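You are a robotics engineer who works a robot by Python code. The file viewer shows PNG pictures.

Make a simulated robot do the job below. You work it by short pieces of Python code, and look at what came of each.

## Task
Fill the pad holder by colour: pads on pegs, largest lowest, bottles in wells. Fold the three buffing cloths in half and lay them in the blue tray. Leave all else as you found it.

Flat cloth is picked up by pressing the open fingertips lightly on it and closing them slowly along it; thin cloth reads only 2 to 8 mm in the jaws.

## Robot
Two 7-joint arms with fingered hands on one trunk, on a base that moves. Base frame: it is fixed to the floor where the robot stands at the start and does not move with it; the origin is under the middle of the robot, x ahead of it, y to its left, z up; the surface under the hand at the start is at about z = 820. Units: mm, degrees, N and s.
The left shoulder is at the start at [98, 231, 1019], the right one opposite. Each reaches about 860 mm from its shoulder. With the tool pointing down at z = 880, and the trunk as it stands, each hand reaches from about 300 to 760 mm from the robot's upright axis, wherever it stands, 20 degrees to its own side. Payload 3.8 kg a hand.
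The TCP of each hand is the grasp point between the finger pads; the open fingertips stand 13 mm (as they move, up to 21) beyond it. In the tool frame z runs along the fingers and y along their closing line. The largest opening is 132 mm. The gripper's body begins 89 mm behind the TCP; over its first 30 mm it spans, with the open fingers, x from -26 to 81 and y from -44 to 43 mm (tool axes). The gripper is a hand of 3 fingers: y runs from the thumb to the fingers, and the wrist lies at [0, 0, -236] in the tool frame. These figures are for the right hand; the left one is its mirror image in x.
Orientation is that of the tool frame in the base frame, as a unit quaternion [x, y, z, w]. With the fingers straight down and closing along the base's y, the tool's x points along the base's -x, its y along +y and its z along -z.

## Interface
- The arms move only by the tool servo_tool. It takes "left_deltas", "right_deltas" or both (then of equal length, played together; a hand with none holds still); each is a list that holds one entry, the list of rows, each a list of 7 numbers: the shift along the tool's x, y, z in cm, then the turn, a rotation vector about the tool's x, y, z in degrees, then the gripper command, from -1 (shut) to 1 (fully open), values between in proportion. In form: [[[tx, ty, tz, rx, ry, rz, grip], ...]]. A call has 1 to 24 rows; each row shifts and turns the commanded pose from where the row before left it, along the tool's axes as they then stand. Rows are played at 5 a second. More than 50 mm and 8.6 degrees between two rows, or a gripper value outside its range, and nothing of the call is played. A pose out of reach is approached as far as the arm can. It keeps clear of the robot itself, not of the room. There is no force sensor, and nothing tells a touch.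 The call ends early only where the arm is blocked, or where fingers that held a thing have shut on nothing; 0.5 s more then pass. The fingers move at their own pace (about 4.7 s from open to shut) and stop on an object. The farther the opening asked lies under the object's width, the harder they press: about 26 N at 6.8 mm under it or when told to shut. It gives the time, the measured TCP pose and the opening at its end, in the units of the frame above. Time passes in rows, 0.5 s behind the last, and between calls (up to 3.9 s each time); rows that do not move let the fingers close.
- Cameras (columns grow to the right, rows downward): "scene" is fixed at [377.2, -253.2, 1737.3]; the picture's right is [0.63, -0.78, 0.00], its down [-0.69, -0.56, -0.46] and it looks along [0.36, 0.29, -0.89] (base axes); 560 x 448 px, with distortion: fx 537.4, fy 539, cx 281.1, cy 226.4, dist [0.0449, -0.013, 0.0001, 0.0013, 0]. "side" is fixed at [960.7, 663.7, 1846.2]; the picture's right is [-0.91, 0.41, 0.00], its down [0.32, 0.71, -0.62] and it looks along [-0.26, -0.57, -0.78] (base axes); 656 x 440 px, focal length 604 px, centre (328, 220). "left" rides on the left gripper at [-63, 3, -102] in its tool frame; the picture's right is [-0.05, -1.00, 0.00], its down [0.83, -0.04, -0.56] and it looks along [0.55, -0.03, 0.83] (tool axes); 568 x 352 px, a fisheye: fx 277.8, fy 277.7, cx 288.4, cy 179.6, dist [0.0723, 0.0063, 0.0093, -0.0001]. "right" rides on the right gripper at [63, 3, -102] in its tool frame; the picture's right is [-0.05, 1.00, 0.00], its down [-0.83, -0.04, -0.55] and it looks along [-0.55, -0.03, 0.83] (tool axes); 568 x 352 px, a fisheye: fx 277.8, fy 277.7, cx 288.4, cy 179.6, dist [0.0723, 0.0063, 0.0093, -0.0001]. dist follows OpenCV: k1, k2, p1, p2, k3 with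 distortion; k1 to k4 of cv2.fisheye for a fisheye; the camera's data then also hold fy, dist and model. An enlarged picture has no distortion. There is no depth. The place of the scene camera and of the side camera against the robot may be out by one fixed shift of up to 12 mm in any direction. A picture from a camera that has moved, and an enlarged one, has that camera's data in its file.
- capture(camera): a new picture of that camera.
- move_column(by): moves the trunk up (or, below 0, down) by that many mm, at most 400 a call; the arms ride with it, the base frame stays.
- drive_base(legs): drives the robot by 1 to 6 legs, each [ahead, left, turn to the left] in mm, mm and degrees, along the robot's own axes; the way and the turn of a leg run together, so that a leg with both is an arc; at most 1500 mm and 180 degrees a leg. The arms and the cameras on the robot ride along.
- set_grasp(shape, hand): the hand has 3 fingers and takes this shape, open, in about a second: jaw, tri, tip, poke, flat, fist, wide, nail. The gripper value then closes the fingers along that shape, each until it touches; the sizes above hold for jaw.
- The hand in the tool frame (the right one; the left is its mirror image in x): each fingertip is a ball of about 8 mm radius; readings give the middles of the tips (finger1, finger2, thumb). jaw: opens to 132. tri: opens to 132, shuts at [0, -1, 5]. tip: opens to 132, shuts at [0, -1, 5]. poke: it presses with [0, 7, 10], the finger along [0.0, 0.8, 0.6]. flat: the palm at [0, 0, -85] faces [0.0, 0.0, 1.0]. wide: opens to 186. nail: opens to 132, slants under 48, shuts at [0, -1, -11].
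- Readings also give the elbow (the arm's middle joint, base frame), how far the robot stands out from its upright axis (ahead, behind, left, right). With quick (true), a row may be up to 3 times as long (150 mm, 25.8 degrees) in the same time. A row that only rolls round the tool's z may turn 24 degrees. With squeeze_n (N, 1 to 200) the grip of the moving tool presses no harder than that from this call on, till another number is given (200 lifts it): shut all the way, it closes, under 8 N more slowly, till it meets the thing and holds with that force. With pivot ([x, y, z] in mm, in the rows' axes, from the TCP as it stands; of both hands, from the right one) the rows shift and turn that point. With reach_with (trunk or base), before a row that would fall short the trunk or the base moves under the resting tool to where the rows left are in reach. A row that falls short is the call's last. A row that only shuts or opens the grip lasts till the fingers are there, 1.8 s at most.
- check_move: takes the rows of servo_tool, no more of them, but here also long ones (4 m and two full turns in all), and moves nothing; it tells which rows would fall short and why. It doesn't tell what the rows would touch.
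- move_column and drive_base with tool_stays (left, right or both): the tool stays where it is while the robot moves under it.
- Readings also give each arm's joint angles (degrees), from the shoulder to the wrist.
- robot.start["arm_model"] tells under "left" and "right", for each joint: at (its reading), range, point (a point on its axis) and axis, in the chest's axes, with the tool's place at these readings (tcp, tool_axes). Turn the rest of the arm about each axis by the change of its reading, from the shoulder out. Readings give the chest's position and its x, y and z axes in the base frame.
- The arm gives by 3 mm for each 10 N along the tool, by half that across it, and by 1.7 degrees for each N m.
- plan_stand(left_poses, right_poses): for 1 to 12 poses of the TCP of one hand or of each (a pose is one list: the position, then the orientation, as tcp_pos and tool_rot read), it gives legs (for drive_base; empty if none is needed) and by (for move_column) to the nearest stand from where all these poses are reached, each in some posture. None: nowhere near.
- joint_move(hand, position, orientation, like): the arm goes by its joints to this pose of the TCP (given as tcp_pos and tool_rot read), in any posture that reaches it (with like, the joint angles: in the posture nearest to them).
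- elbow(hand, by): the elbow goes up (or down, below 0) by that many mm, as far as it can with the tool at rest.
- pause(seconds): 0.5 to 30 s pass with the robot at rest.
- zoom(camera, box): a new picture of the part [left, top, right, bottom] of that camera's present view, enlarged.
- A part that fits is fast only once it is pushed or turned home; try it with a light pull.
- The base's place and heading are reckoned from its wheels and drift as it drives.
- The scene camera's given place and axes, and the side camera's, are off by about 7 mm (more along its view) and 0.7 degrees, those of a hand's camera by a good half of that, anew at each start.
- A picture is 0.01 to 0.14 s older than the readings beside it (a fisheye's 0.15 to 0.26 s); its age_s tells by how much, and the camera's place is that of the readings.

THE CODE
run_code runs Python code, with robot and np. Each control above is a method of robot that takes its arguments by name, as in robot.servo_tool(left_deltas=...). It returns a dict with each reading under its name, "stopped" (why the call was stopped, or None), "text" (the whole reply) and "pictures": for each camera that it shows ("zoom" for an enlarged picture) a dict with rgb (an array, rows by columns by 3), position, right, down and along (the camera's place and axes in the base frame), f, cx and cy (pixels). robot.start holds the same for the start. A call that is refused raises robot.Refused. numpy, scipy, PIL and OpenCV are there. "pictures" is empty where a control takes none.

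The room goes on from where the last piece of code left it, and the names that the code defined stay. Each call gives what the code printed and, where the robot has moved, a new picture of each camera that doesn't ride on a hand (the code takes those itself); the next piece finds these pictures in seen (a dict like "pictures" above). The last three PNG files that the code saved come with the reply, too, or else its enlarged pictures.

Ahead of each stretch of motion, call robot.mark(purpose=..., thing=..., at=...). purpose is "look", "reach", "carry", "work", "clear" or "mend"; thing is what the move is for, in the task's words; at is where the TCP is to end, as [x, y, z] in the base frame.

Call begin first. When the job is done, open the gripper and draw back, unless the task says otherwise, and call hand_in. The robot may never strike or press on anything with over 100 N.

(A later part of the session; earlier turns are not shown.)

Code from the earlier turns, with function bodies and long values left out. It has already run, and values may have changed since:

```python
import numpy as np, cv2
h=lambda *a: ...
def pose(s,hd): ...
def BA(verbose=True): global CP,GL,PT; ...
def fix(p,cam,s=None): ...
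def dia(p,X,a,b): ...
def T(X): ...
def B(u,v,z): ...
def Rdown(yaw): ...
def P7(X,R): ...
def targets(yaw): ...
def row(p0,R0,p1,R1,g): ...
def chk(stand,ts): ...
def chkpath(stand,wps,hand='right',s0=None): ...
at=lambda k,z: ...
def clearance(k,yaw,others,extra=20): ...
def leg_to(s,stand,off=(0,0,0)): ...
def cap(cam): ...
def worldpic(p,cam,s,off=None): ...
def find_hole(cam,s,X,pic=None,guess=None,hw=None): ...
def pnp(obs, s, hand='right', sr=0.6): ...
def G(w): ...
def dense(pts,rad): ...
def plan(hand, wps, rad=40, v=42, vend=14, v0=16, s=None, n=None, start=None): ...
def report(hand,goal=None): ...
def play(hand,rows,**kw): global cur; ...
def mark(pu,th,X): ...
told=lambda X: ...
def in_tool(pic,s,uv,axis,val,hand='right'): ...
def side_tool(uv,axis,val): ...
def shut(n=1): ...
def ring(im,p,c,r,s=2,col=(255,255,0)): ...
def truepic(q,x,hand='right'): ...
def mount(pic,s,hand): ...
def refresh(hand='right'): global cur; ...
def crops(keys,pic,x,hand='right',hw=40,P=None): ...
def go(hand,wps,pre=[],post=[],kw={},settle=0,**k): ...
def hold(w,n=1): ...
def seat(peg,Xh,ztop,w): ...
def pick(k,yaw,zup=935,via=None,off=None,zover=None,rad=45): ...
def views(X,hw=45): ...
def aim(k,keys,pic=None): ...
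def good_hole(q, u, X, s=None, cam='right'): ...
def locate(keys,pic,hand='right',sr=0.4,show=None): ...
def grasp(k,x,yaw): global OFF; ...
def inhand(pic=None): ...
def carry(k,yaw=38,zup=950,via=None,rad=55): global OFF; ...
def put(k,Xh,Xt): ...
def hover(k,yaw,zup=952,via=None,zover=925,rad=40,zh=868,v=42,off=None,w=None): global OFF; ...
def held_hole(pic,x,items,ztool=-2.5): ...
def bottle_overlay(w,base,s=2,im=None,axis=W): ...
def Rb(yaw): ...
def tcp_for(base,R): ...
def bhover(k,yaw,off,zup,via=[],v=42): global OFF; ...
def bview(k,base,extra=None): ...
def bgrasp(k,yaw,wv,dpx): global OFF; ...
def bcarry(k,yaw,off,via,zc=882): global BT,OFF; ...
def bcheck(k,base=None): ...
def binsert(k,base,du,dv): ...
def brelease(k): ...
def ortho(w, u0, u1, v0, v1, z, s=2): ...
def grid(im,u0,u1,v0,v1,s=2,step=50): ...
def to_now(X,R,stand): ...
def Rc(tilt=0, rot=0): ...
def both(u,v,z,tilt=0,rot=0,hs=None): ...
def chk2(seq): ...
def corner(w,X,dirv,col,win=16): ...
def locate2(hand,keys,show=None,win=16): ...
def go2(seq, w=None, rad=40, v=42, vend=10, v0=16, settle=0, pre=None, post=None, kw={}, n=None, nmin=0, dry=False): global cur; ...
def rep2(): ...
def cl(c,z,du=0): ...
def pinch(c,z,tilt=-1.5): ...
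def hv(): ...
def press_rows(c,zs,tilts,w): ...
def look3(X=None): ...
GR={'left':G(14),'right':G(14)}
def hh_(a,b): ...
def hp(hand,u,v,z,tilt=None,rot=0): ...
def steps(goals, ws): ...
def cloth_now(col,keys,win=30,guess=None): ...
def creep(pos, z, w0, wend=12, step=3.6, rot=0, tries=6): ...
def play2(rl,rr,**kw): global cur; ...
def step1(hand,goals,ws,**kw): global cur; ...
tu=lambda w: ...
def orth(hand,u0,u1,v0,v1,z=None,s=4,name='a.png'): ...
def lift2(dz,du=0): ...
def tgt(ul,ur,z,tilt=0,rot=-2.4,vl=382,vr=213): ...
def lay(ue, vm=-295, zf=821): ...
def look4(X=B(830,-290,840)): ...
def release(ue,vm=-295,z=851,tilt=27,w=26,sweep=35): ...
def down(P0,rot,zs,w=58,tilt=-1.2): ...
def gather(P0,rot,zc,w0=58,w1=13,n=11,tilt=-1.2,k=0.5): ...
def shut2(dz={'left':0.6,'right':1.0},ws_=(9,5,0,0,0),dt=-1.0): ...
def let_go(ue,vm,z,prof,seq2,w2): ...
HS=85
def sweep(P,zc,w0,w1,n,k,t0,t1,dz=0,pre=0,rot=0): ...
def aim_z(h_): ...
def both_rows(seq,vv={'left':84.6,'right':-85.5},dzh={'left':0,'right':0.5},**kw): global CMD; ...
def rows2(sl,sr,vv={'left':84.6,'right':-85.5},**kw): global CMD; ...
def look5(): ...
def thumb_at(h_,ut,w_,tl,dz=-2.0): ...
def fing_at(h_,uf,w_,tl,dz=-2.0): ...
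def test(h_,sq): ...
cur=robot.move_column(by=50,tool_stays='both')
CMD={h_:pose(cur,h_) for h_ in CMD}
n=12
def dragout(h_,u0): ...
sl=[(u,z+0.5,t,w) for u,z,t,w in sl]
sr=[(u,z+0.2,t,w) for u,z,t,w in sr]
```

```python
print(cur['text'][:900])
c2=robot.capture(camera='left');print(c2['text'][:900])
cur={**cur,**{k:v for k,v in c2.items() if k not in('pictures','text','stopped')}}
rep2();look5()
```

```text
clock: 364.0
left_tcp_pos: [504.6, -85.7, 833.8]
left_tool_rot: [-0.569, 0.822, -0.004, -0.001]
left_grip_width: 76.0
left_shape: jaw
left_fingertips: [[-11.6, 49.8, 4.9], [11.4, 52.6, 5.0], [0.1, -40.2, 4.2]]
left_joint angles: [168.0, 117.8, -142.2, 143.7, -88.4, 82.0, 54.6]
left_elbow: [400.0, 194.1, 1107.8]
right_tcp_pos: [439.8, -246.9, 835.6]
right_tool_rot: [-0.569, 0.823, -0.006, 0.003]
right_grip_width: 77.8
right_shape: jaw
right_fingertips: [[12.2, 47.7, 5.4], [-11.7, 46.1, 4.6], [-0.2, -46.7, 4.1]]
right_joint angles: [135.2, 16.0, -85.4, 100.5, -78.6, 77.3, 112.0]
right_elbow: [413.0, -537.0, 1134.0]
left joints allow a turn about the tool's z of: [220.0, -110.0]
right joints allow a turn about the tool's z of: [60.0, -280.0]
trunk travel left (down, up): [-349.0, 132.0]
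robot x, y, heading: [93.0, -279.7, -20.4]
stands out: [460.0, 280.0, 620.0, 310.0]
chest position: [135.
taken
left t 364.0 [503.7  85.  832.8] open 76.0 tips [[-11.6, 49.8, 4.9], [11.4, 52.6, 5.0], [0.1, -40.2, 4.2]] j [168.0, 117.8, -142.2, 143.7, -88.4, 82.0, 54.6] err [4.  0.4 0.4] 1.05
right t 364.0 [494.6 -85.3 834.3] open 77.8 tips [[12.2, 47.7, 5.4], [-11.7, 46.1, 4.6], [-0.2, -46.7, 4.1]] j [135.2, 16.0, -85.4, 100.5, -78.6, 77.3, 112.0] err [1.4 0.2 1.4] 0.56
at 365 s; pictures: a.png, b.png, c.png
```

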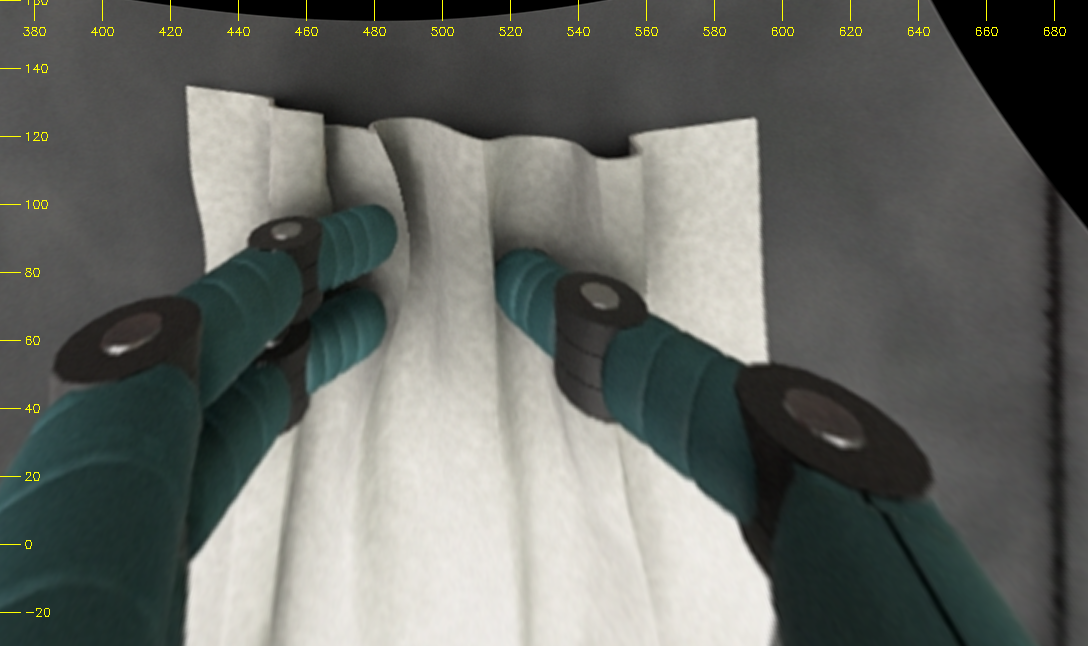

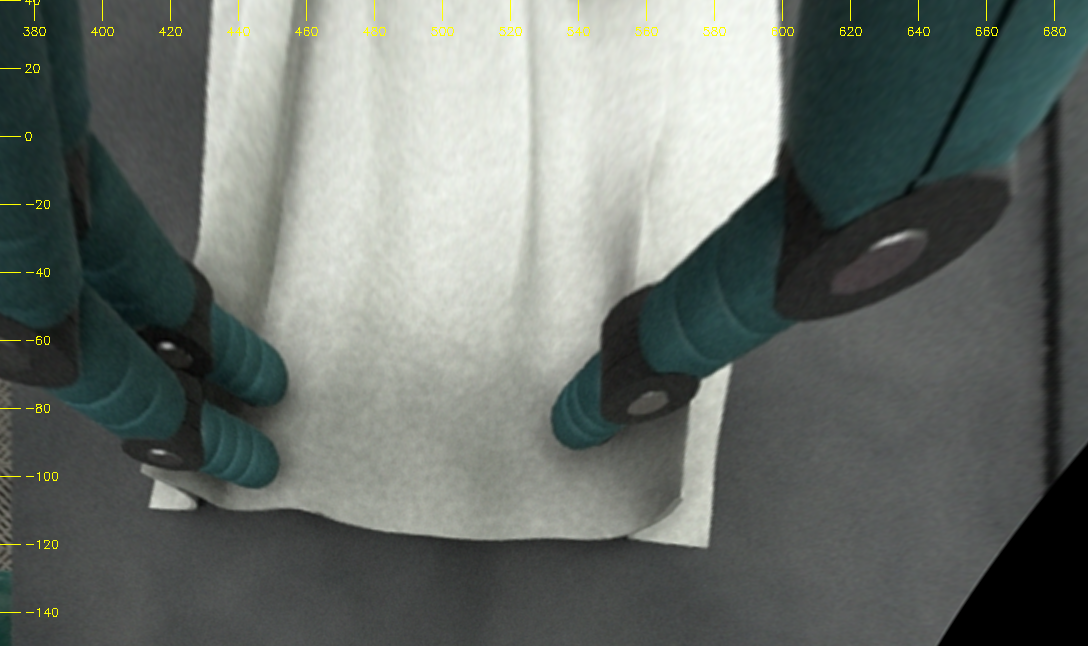

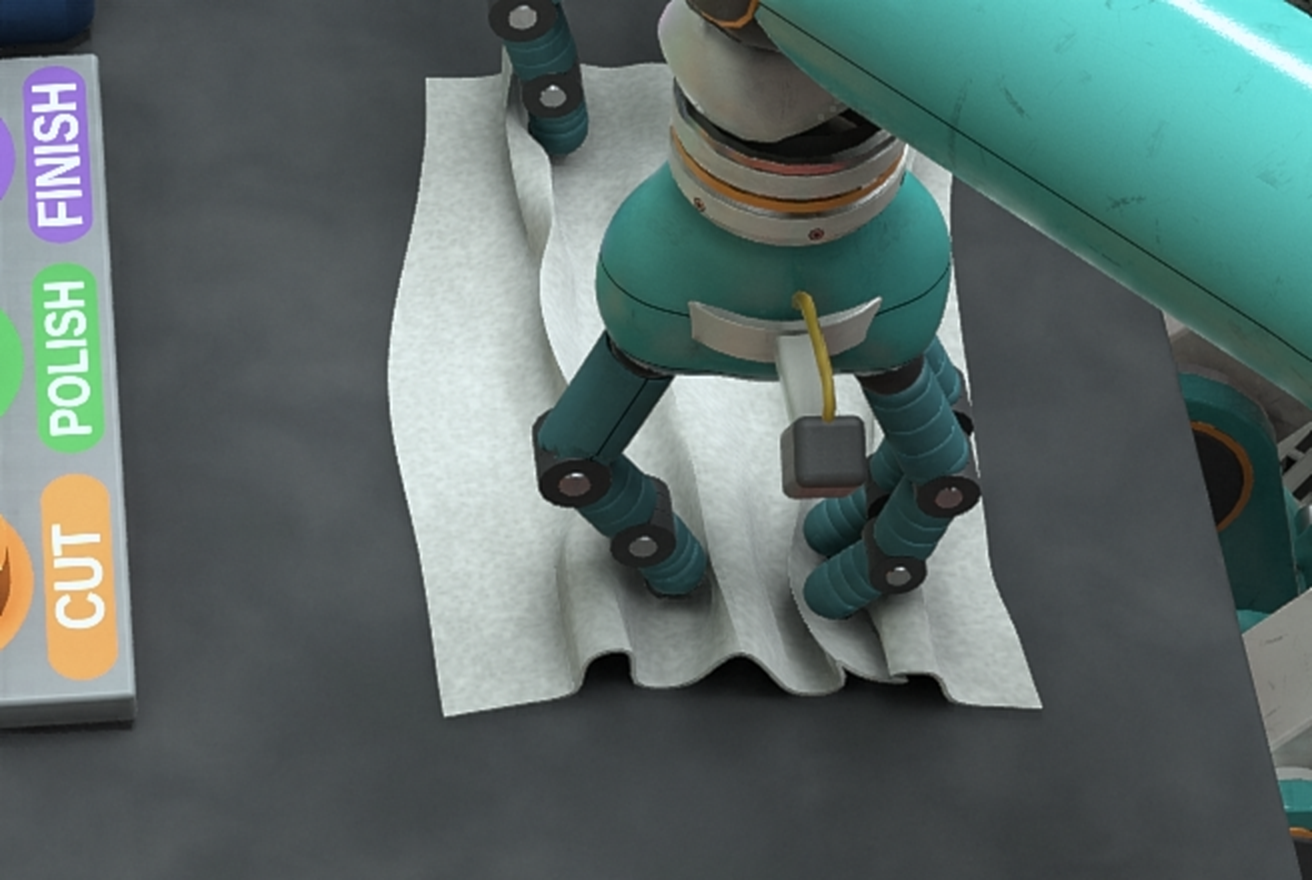

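```python
print(cur['text'][880:])
print(test('left',[(503.7,840,1.0,30)])[:400])
print(GR)
```

```text
hest position: [135.7, -295.3, 1048.5]
chest axes: [[0.819, -0.3039, -0.4868], [0.348, 0.9375, 0.0003], [0.4563, -0.1696, 0.8735]]
every row is in reach
left fingertips at the last pose, as now bent (base frame): [[489.0, -67.0, 835.0], [478.0, -88.0, 835.0], [525.0, -93.0, 837.0]]
{'left': 0.1515151515151516, 'right': 0.1515151515151516}
at 365 s; pictures: scene, side
```

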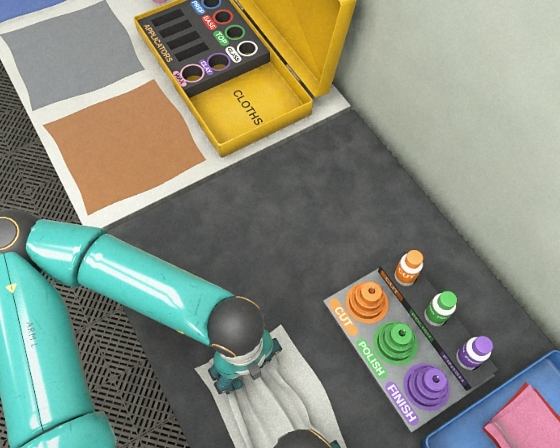

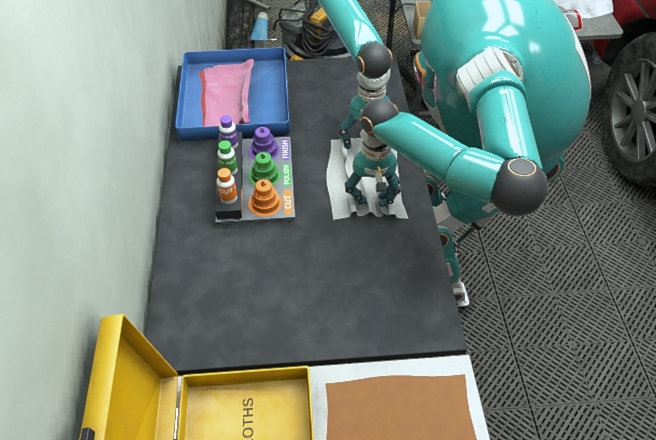

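```python
def rows3(S,**kw):
    # S[hand]: list of (u,v,z,tilt,w)
    global CMD
    rows={'left':[],'right':[]};C=dict(CMD)
    for h_ in rows:
        for u,v,z,tl,w_ in S[h_]:
            g=hp(h_,u,v,z,tilt=tl);rows[h_].append([float(a) for a in row(*C[h_],*g,G(w_))]);C[h_]=g
    t=robot.check_move(left_deltas=[rows['left']],right_deltas=[rows['right']])['text']
    if 'every row is in reach' not in t: print(t);raise RuntimeError('reach')
    play2(rows['left'],rows['right'],**kw);CMD=C
    if cur['stopped']: CMD={h_:pose(cur,h_) for h_ in CMD}
    rep2()
def wv(x,v): return (x[0],v,x[1],x[2],x[3])
Z0={'left':832.0,'right':833.0}
S={}
for h_,u0,v0,v1,ut,w0 in(('left',504,84.6,84.6,576,28),('right',494.5,-85.5,-45,576,76)):
    b=np.array(wv(thumb_at(h_,ut,90,-11,24),v1));a=np.array([u0,v0,862,-1.5,w0])
    s_=[(u0,v0,839,0.5,w0),(u0,v0,850,0,w0)]
    for i in range(9):
        x=a+(b-a)*(i/8);s_.append((*x[:4],90))
    s_+=[wv(thumb_at(h_,ut,90,-11,dz),v1) for dz in(14,6,1,-2.2)]
    S[h_]=s_
mark('mend','white buffing cloth',B(525,20,841))
rows3(S)
look5()
```

```text
left t 368.2 [527.5  85.1 841.5] open 87.8 tips [[-11.8, 52.2, 3.7], [11.4, 52.6, 5.0], [-0.2, -53.3, 4.3]] j [143.7, 103.8, -119.3, 131.3, -73.4, 81.3, 49.0] err [3.6 0.5 1.4] 0.28
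right t 368.2 [522.9 -44.7 842.2] open 86.4 tips [[12.8, 52.7, 6.2], [-11.6, 52.3, 6.3], [0.5, -54.2, 4.3]] j [131.0, 10.3, -81.8, 78.7, -69.5, 83.0, 94.7] err [-1.   0.3  1.1] 0.63
at 368 s; pictures: scene, side, a.png, b.png, c.png
```

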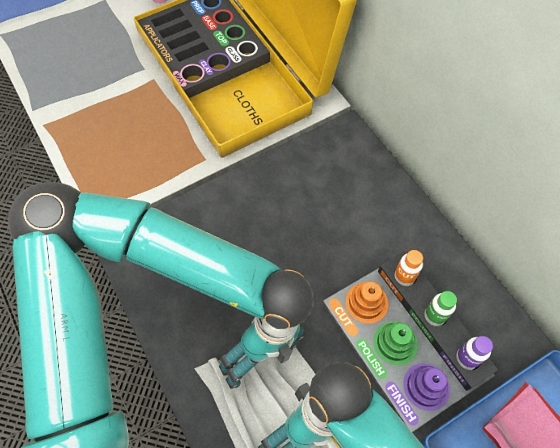

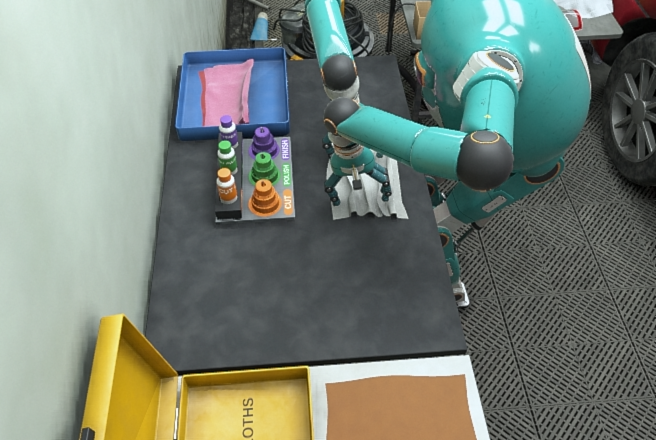

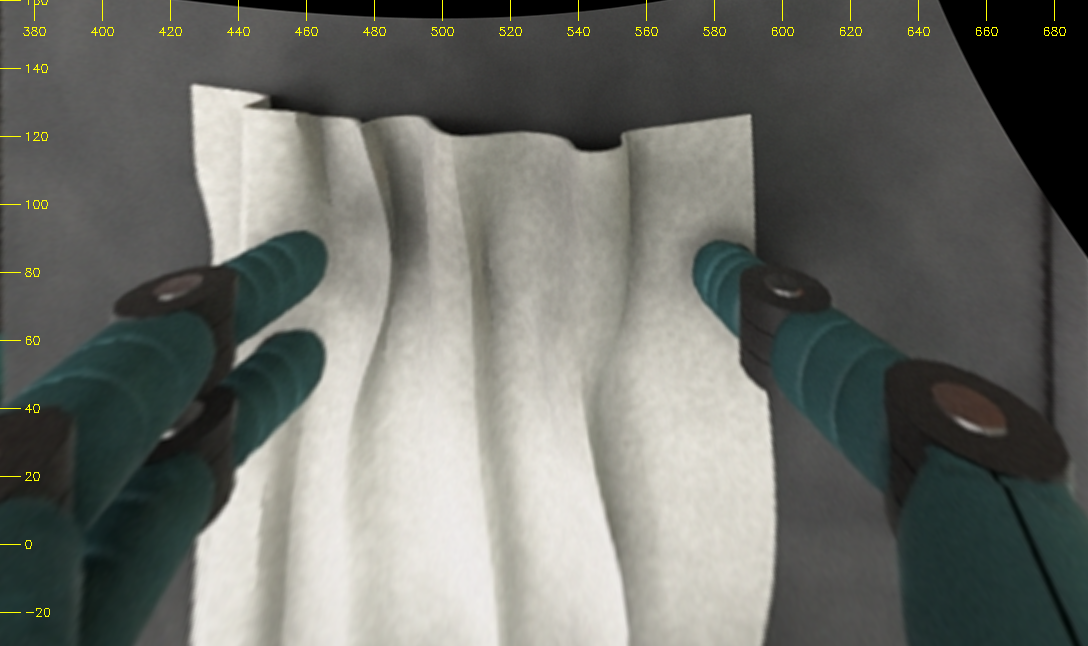

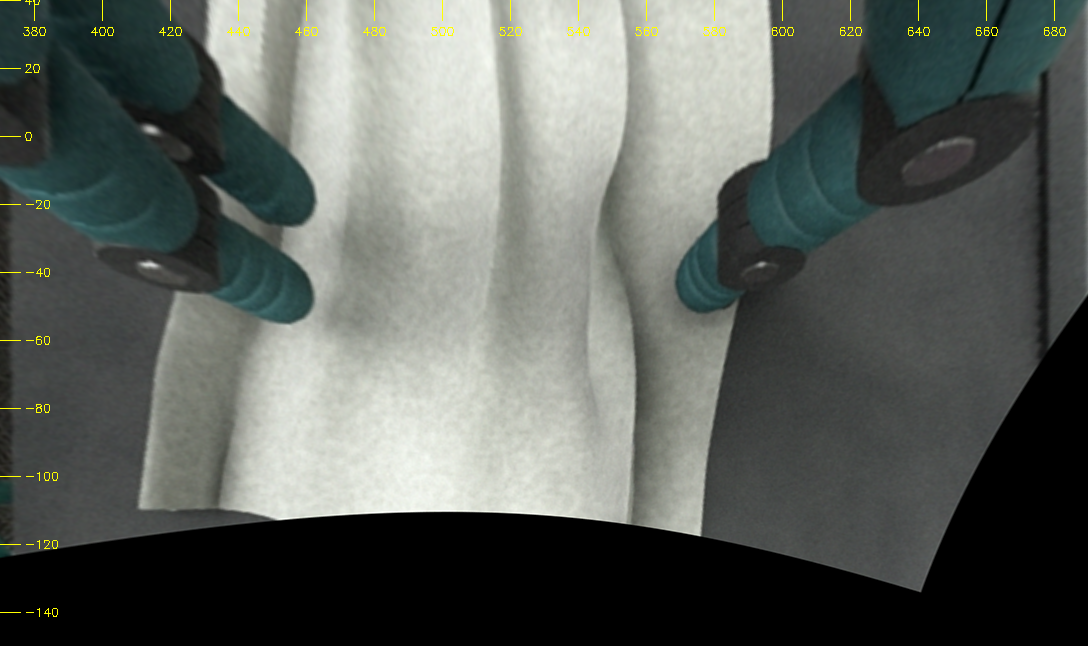

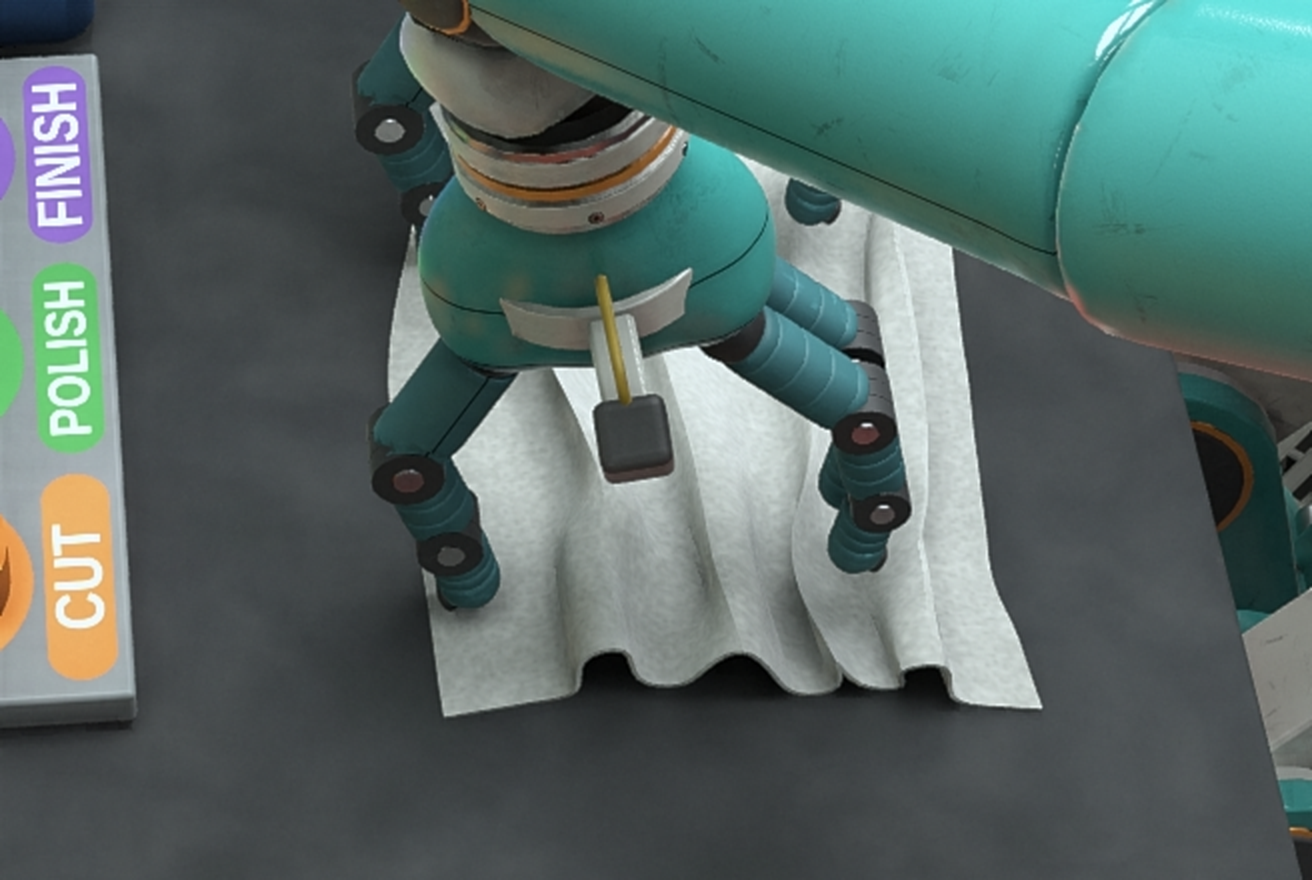

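```python
print(CMD, GR, HS)
look5()
```

```text
{'left': (array([523.4, -93.2, 841.1]), Rotation.from_matrix(array([[-0.4, -0.9, -0.2],
                            [-0.9,  0.3,  0.1],
                            [ 0. ,  0.2, -1. ]]))), 'right': (array([ 481.4, -219.4,  842.4]), Rotation.from_matrix(array([[-0.4, -0.9, -0.2],
                            [-0.9,  0.3,  0.1],
                            [ 0. ,  0.2, -1. ]])))} {'left': 0.36363636363636354, 'right': 0.36363636363636354} 85
at 368 s; pictures: a.png, b.png, c.png
```

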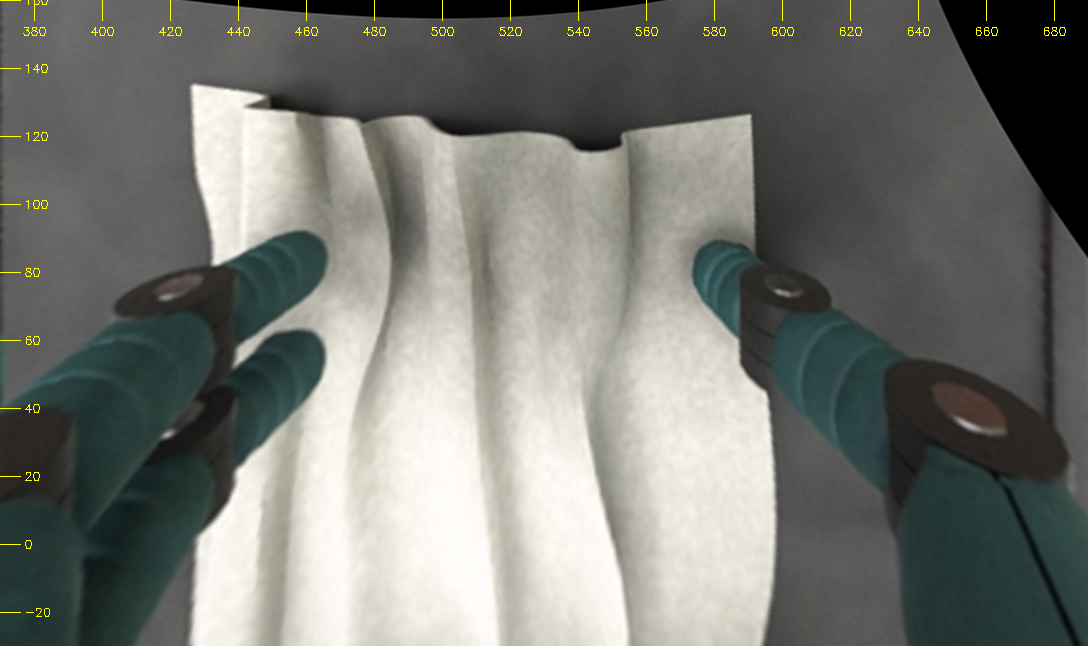

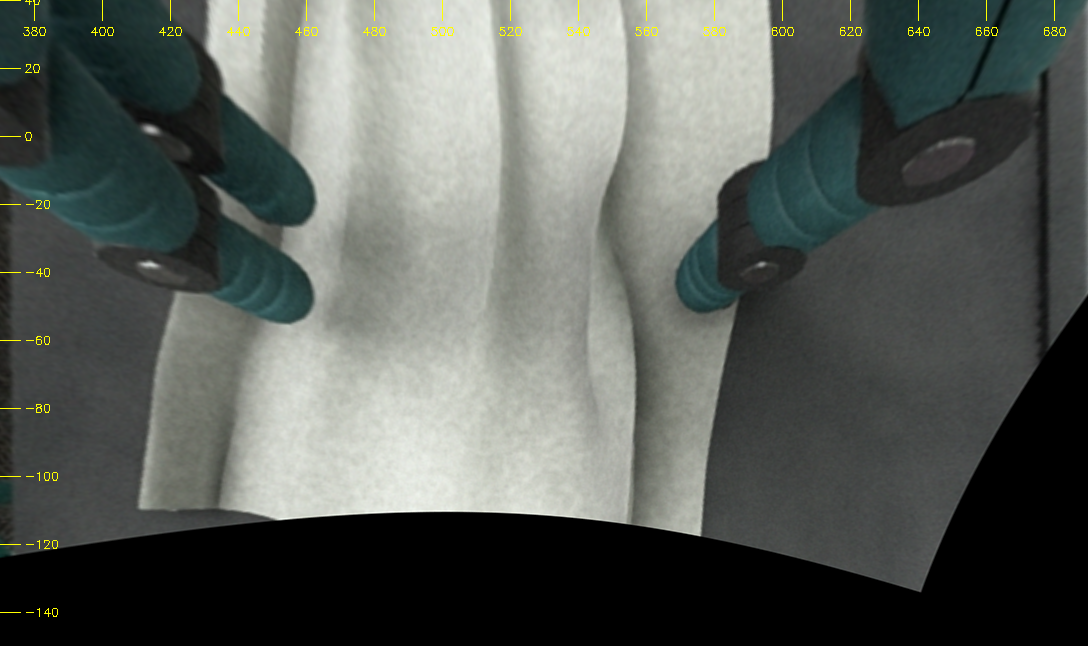

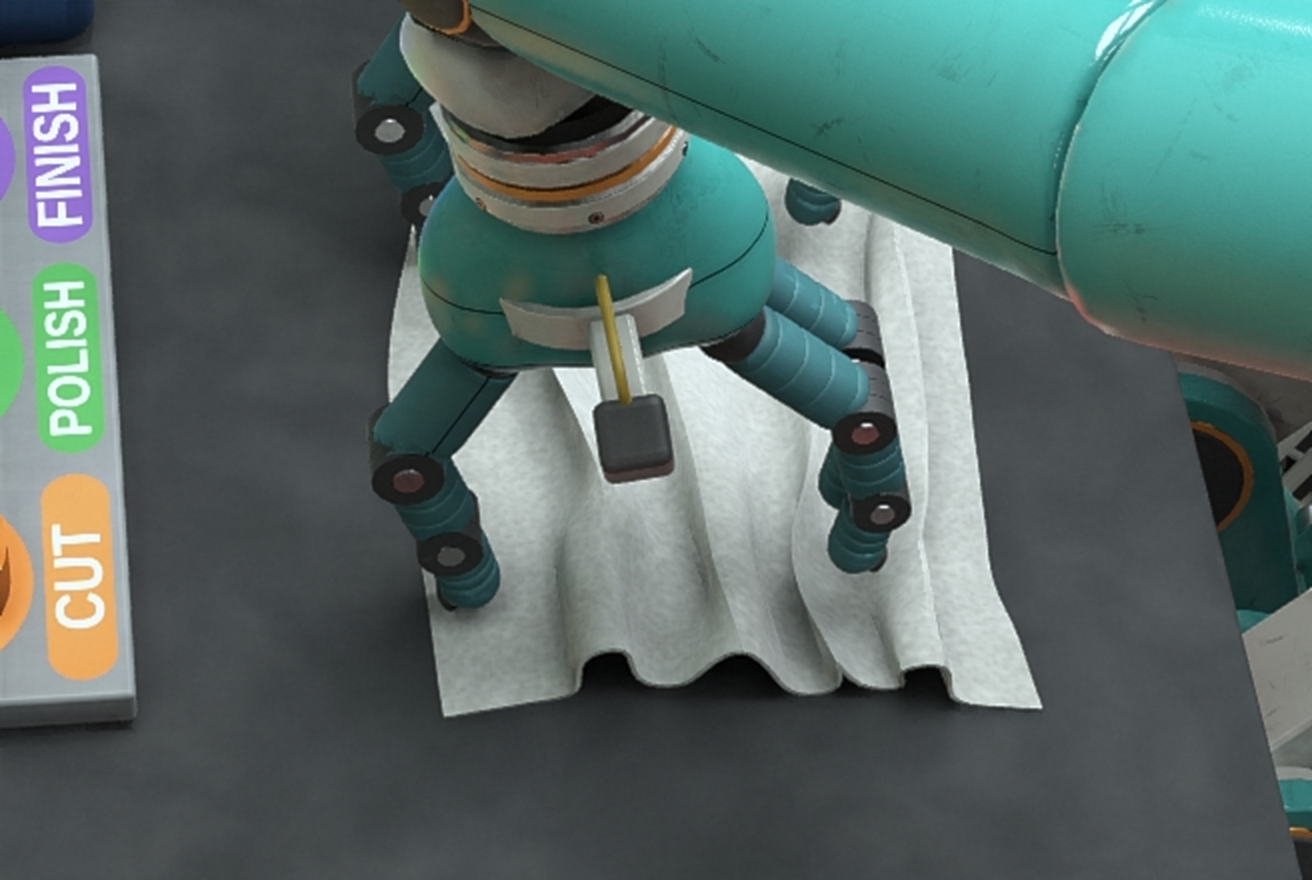

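```python
mark('mend','white buffing cloth',B(600,84.6,841))
us=[579,584,590,597,604,611,618,625,632,638,642,643]
S={'left':[wv(thumb_at('left',u,90,-11,-2.2),84.6) for u in us],
   'right':[wv(thumb_at('right',u+2*(i/11),90,-11,-2.2),-45) for i,u in enumerate(us)]}
rows3(S)
look5()
```

```text
left t 371.0 [592.1  84.5 842. ] open 91.1 tips [[-11.8, 52.2, 3.7], [11.4, 52.6, 5.0], [0.5, -54.5, 3.8]] j [142.2, 93.7, -119.8, 117.3, -69.2, 78.7, 42.4] err [ 1.2 -0.1  1.9] 0.38
right t 371.0 [590.4 -44.3 842.5] open 91.1 tips [[12.8, 52.7, 6.2], [-11.6, 52.3, 6.3], [0.5, -55.0, 4.0]] j [130.0, 8.5, -82.2, 63.5, -69.5, 87.1, 81.6] err [-2.5  0.7  1.4] 0.60
at 371 s; pictures: scene, side, a.png, b.png, c.png
```

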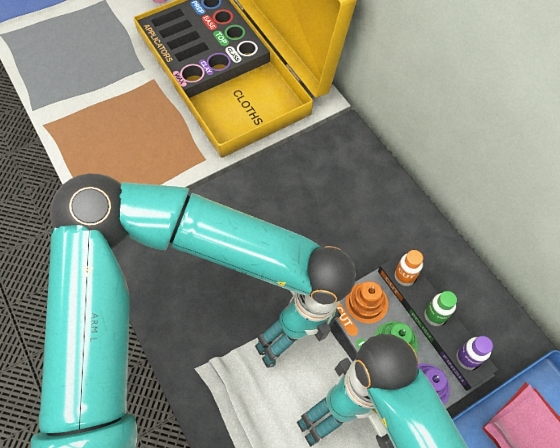

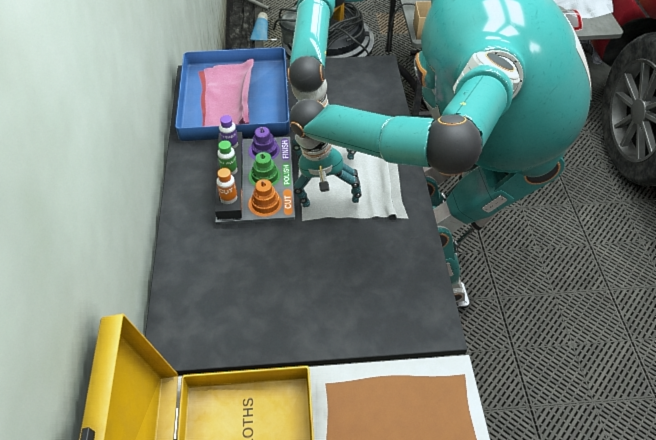

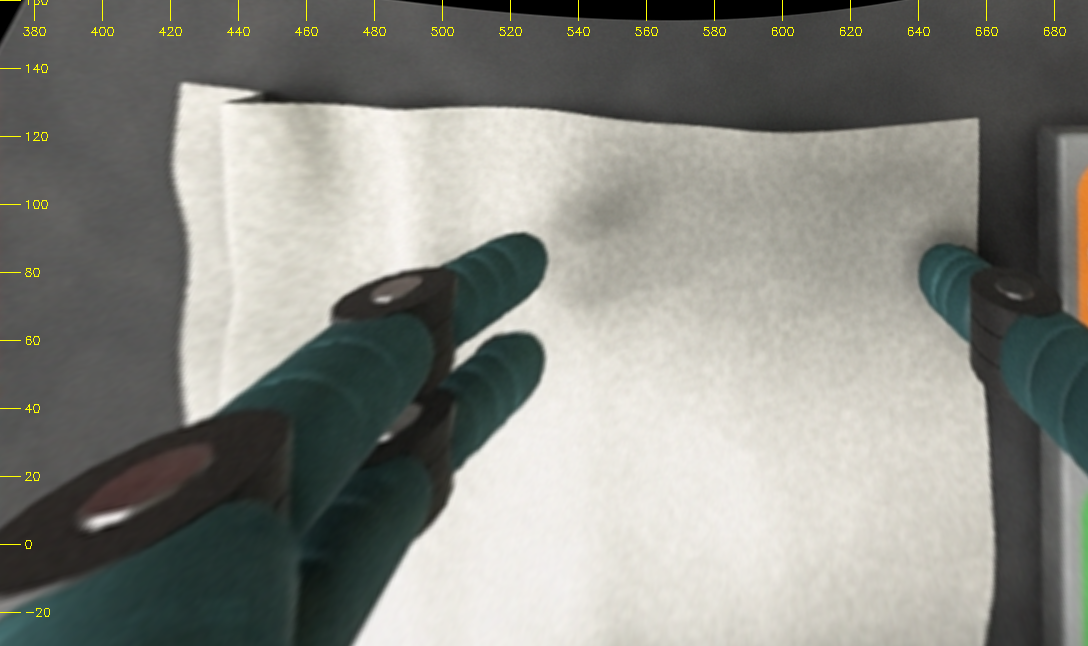

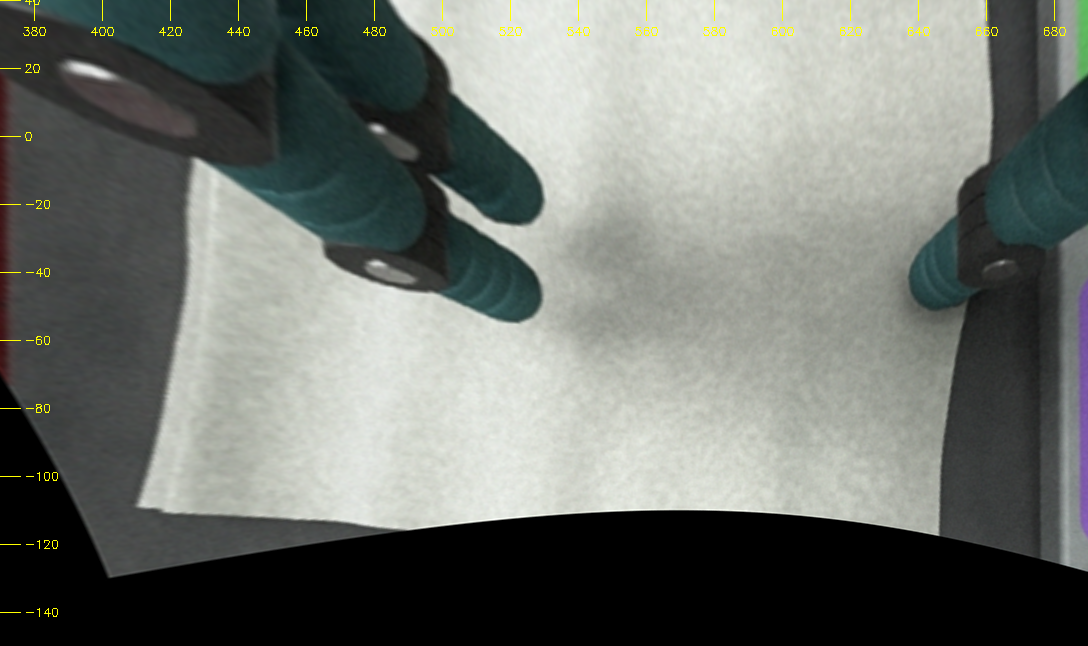

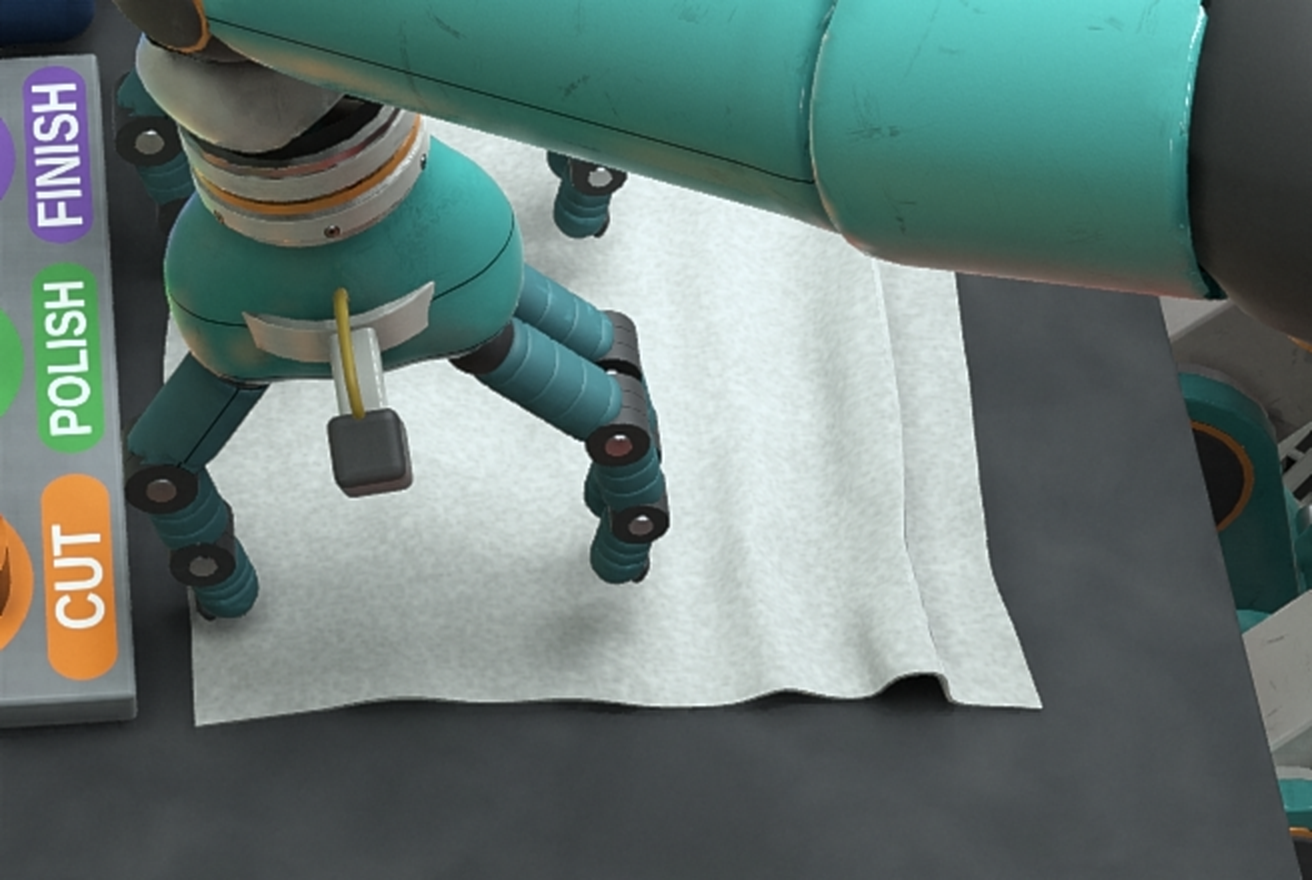

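```python
mark('reach','white buffing cloth',B(518,84.6,834))
prof=[(0,4,-11,90),(0.05,12,-10.5,89),(0.3,17,-9,88),(0.62,17,-7,87),(0.9,12,-5.5,86),(1,5,-4.5,86),(1,0,-4.5,86),(1,-2.5,-4.5,86)]
S={'left':[wv(thumb_at('left',643+(569-643)*t,w_,tl,dz),84.6) for t,dz,tl,w_ in prof],
   'right':[wv(thumb_at('right',645+(561-645)*t,w_,tl,dz),-45+(-85.5+45)*t) for t,dz,tl,w_ in prof]}
rows3(S)
look5()
```

```text
left t 372.9 [521.1  84.8 834.7] open 85.7 tips [[-12.1, 51.0, 4.5], [12.0, 51.5, 4.5], [0.0, -52.2, 3.7]] j [142.6, 109.1, -117.8, 137.7, -80.3, 78.7, 52.0] err [3.6 0.2 1.1] 0.29
right t 372.9 [508.9 -85.4 835.8] open 86.0 tips [[11.9, 50.8, 5.4], [-12.7, 50.9, 4.7], [0.4, -51.2, 3.8]] j [132.4, 17.0, -83.9, 95.5, -75.1, 79.1, 105.1] err [-0.6  0.1  1.2] 0.62
at 373 s; pictures: scene, side, a.png, b.png, c.png
```

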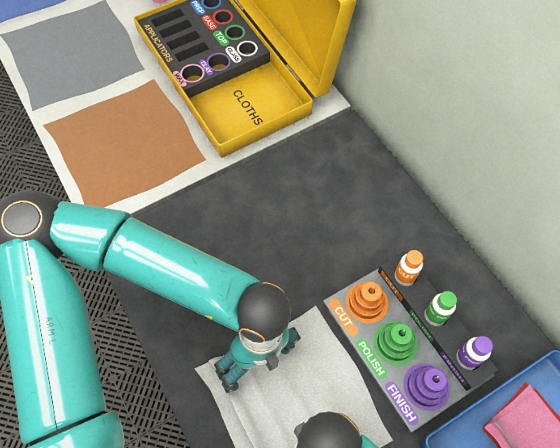

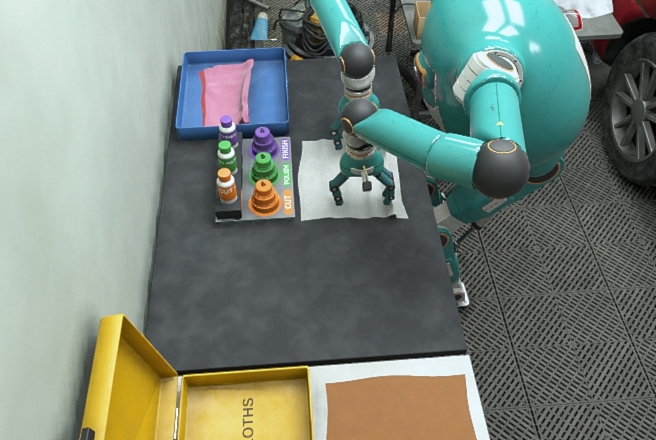

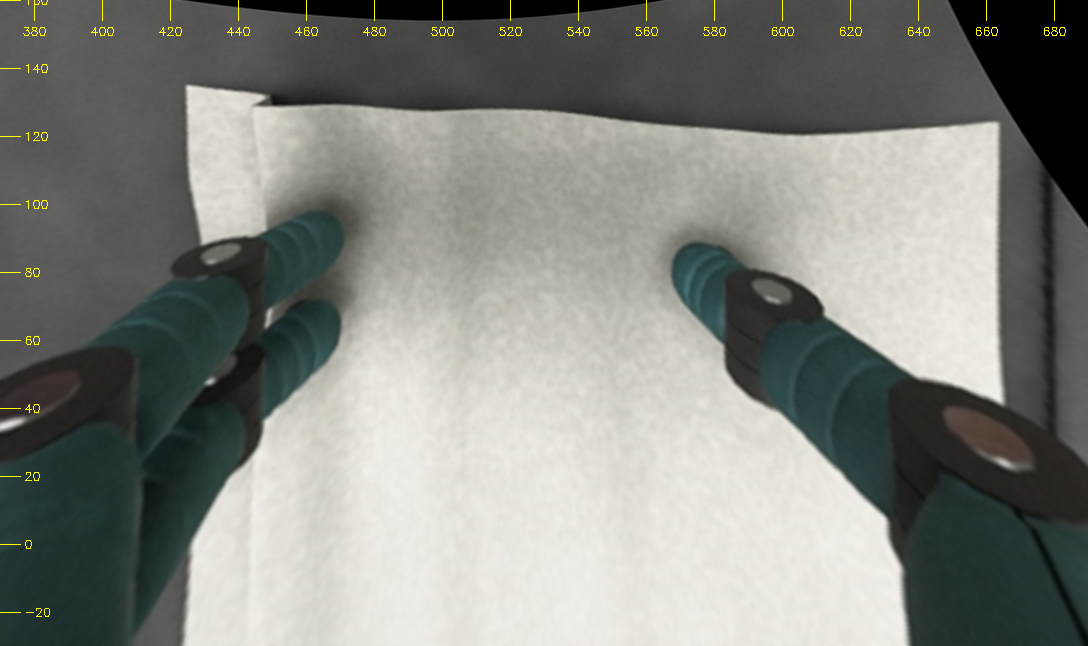

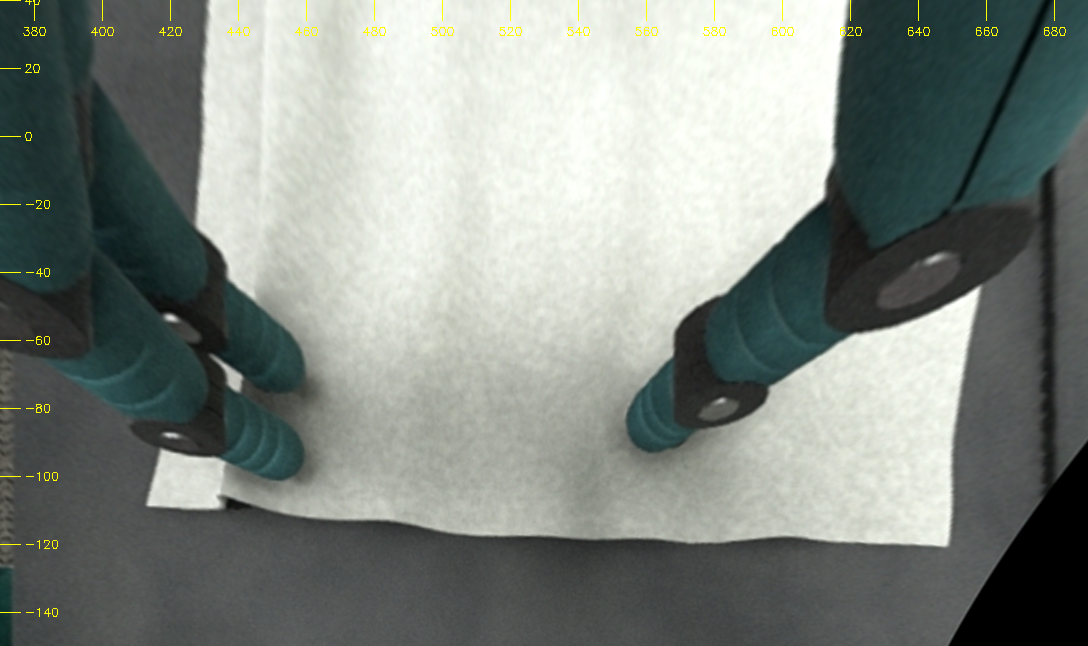

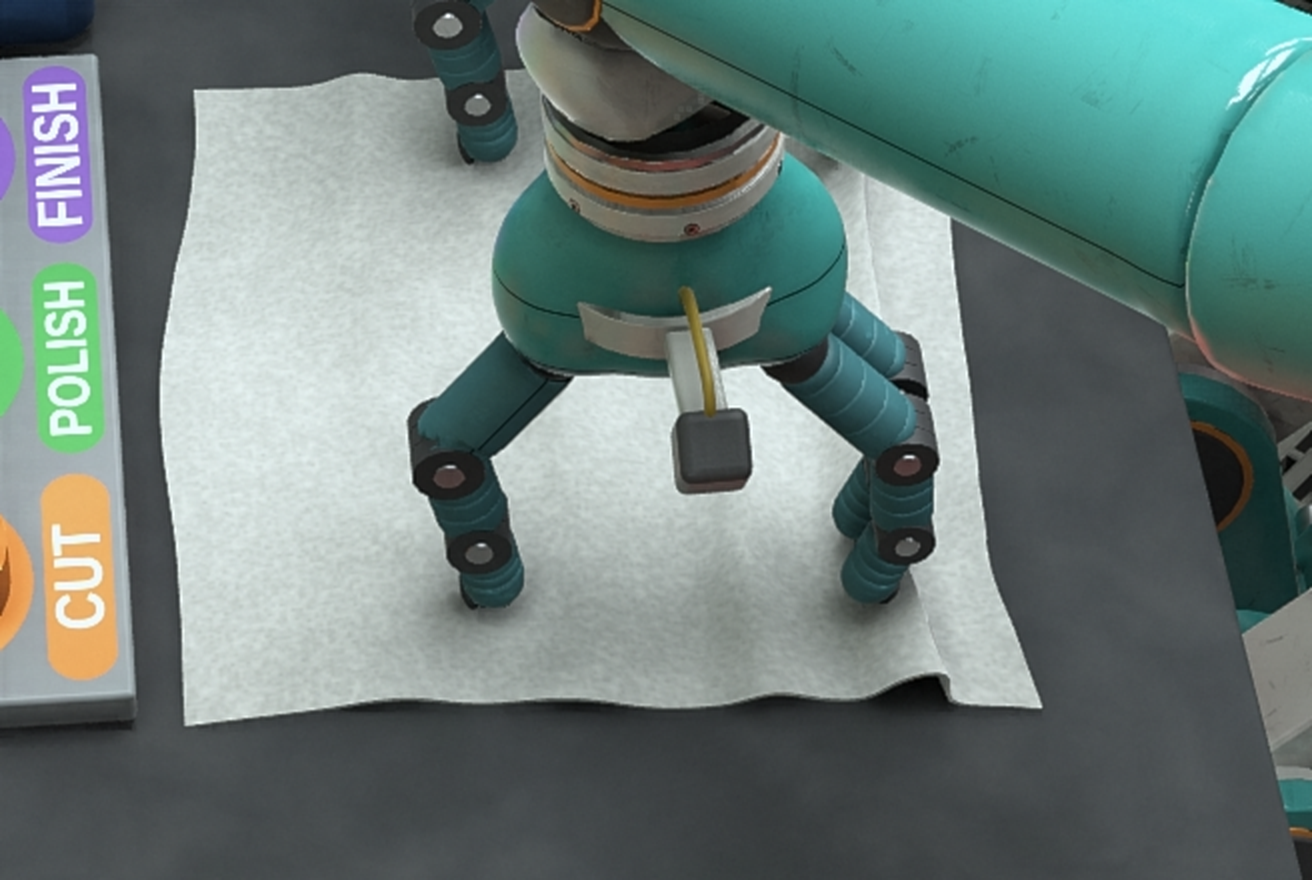

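```python
mark('reach','white buffing cloth',B(496,84.6,833))
ds=[0,3,7.5,12,16.5,21,25.5,30,34.5,39,43,44]
sl=[thumb_at('left',569-d,86-d,-4.5,-3.2) for d in ds]
sr=[thumb_at('right',561-d,86-d,-4.5,-2.7) for d in ds]
print(test('left',sl))
rows2(sl,sr)
look5()
```

```text
every row is in reach
left fingertips at the last pose, as now bent (base frame): [[456.0, -54.0, 830.0], [448.0, -77.0, 830.0], [548.0, -102.0, 822.0]]
STOPPED stopped in row 11 (left hand): the held thing left the tool; the commanded pose is now the measured one
left t 375.7 [497.4  85.2 832.9] open 39.6 tips [[-11.8, 29.5, 4.9], [11.5, 29.0, 5.0], [-0.2, -24.4, 2.1]] j [141.8, 112.4, -117.1, 141.7, -81.0, 80.0, 52.9] err [0. 0. 0.] 0.00
right t 375.7 [486.3 -84.6 834.2] open 41.8 tips [[11.6, 29.4, 5.3], [-12.3, 29.1, 4.4], [-0.3, -25.7, 3.0]] j [132.7, 16.1, -83.7, 98.3, -75.2, 78.2, 108.5] err [0. 0. 0.] 0.00
at 376 s; pictures: scene, side, a.png, b.png, c.png
```

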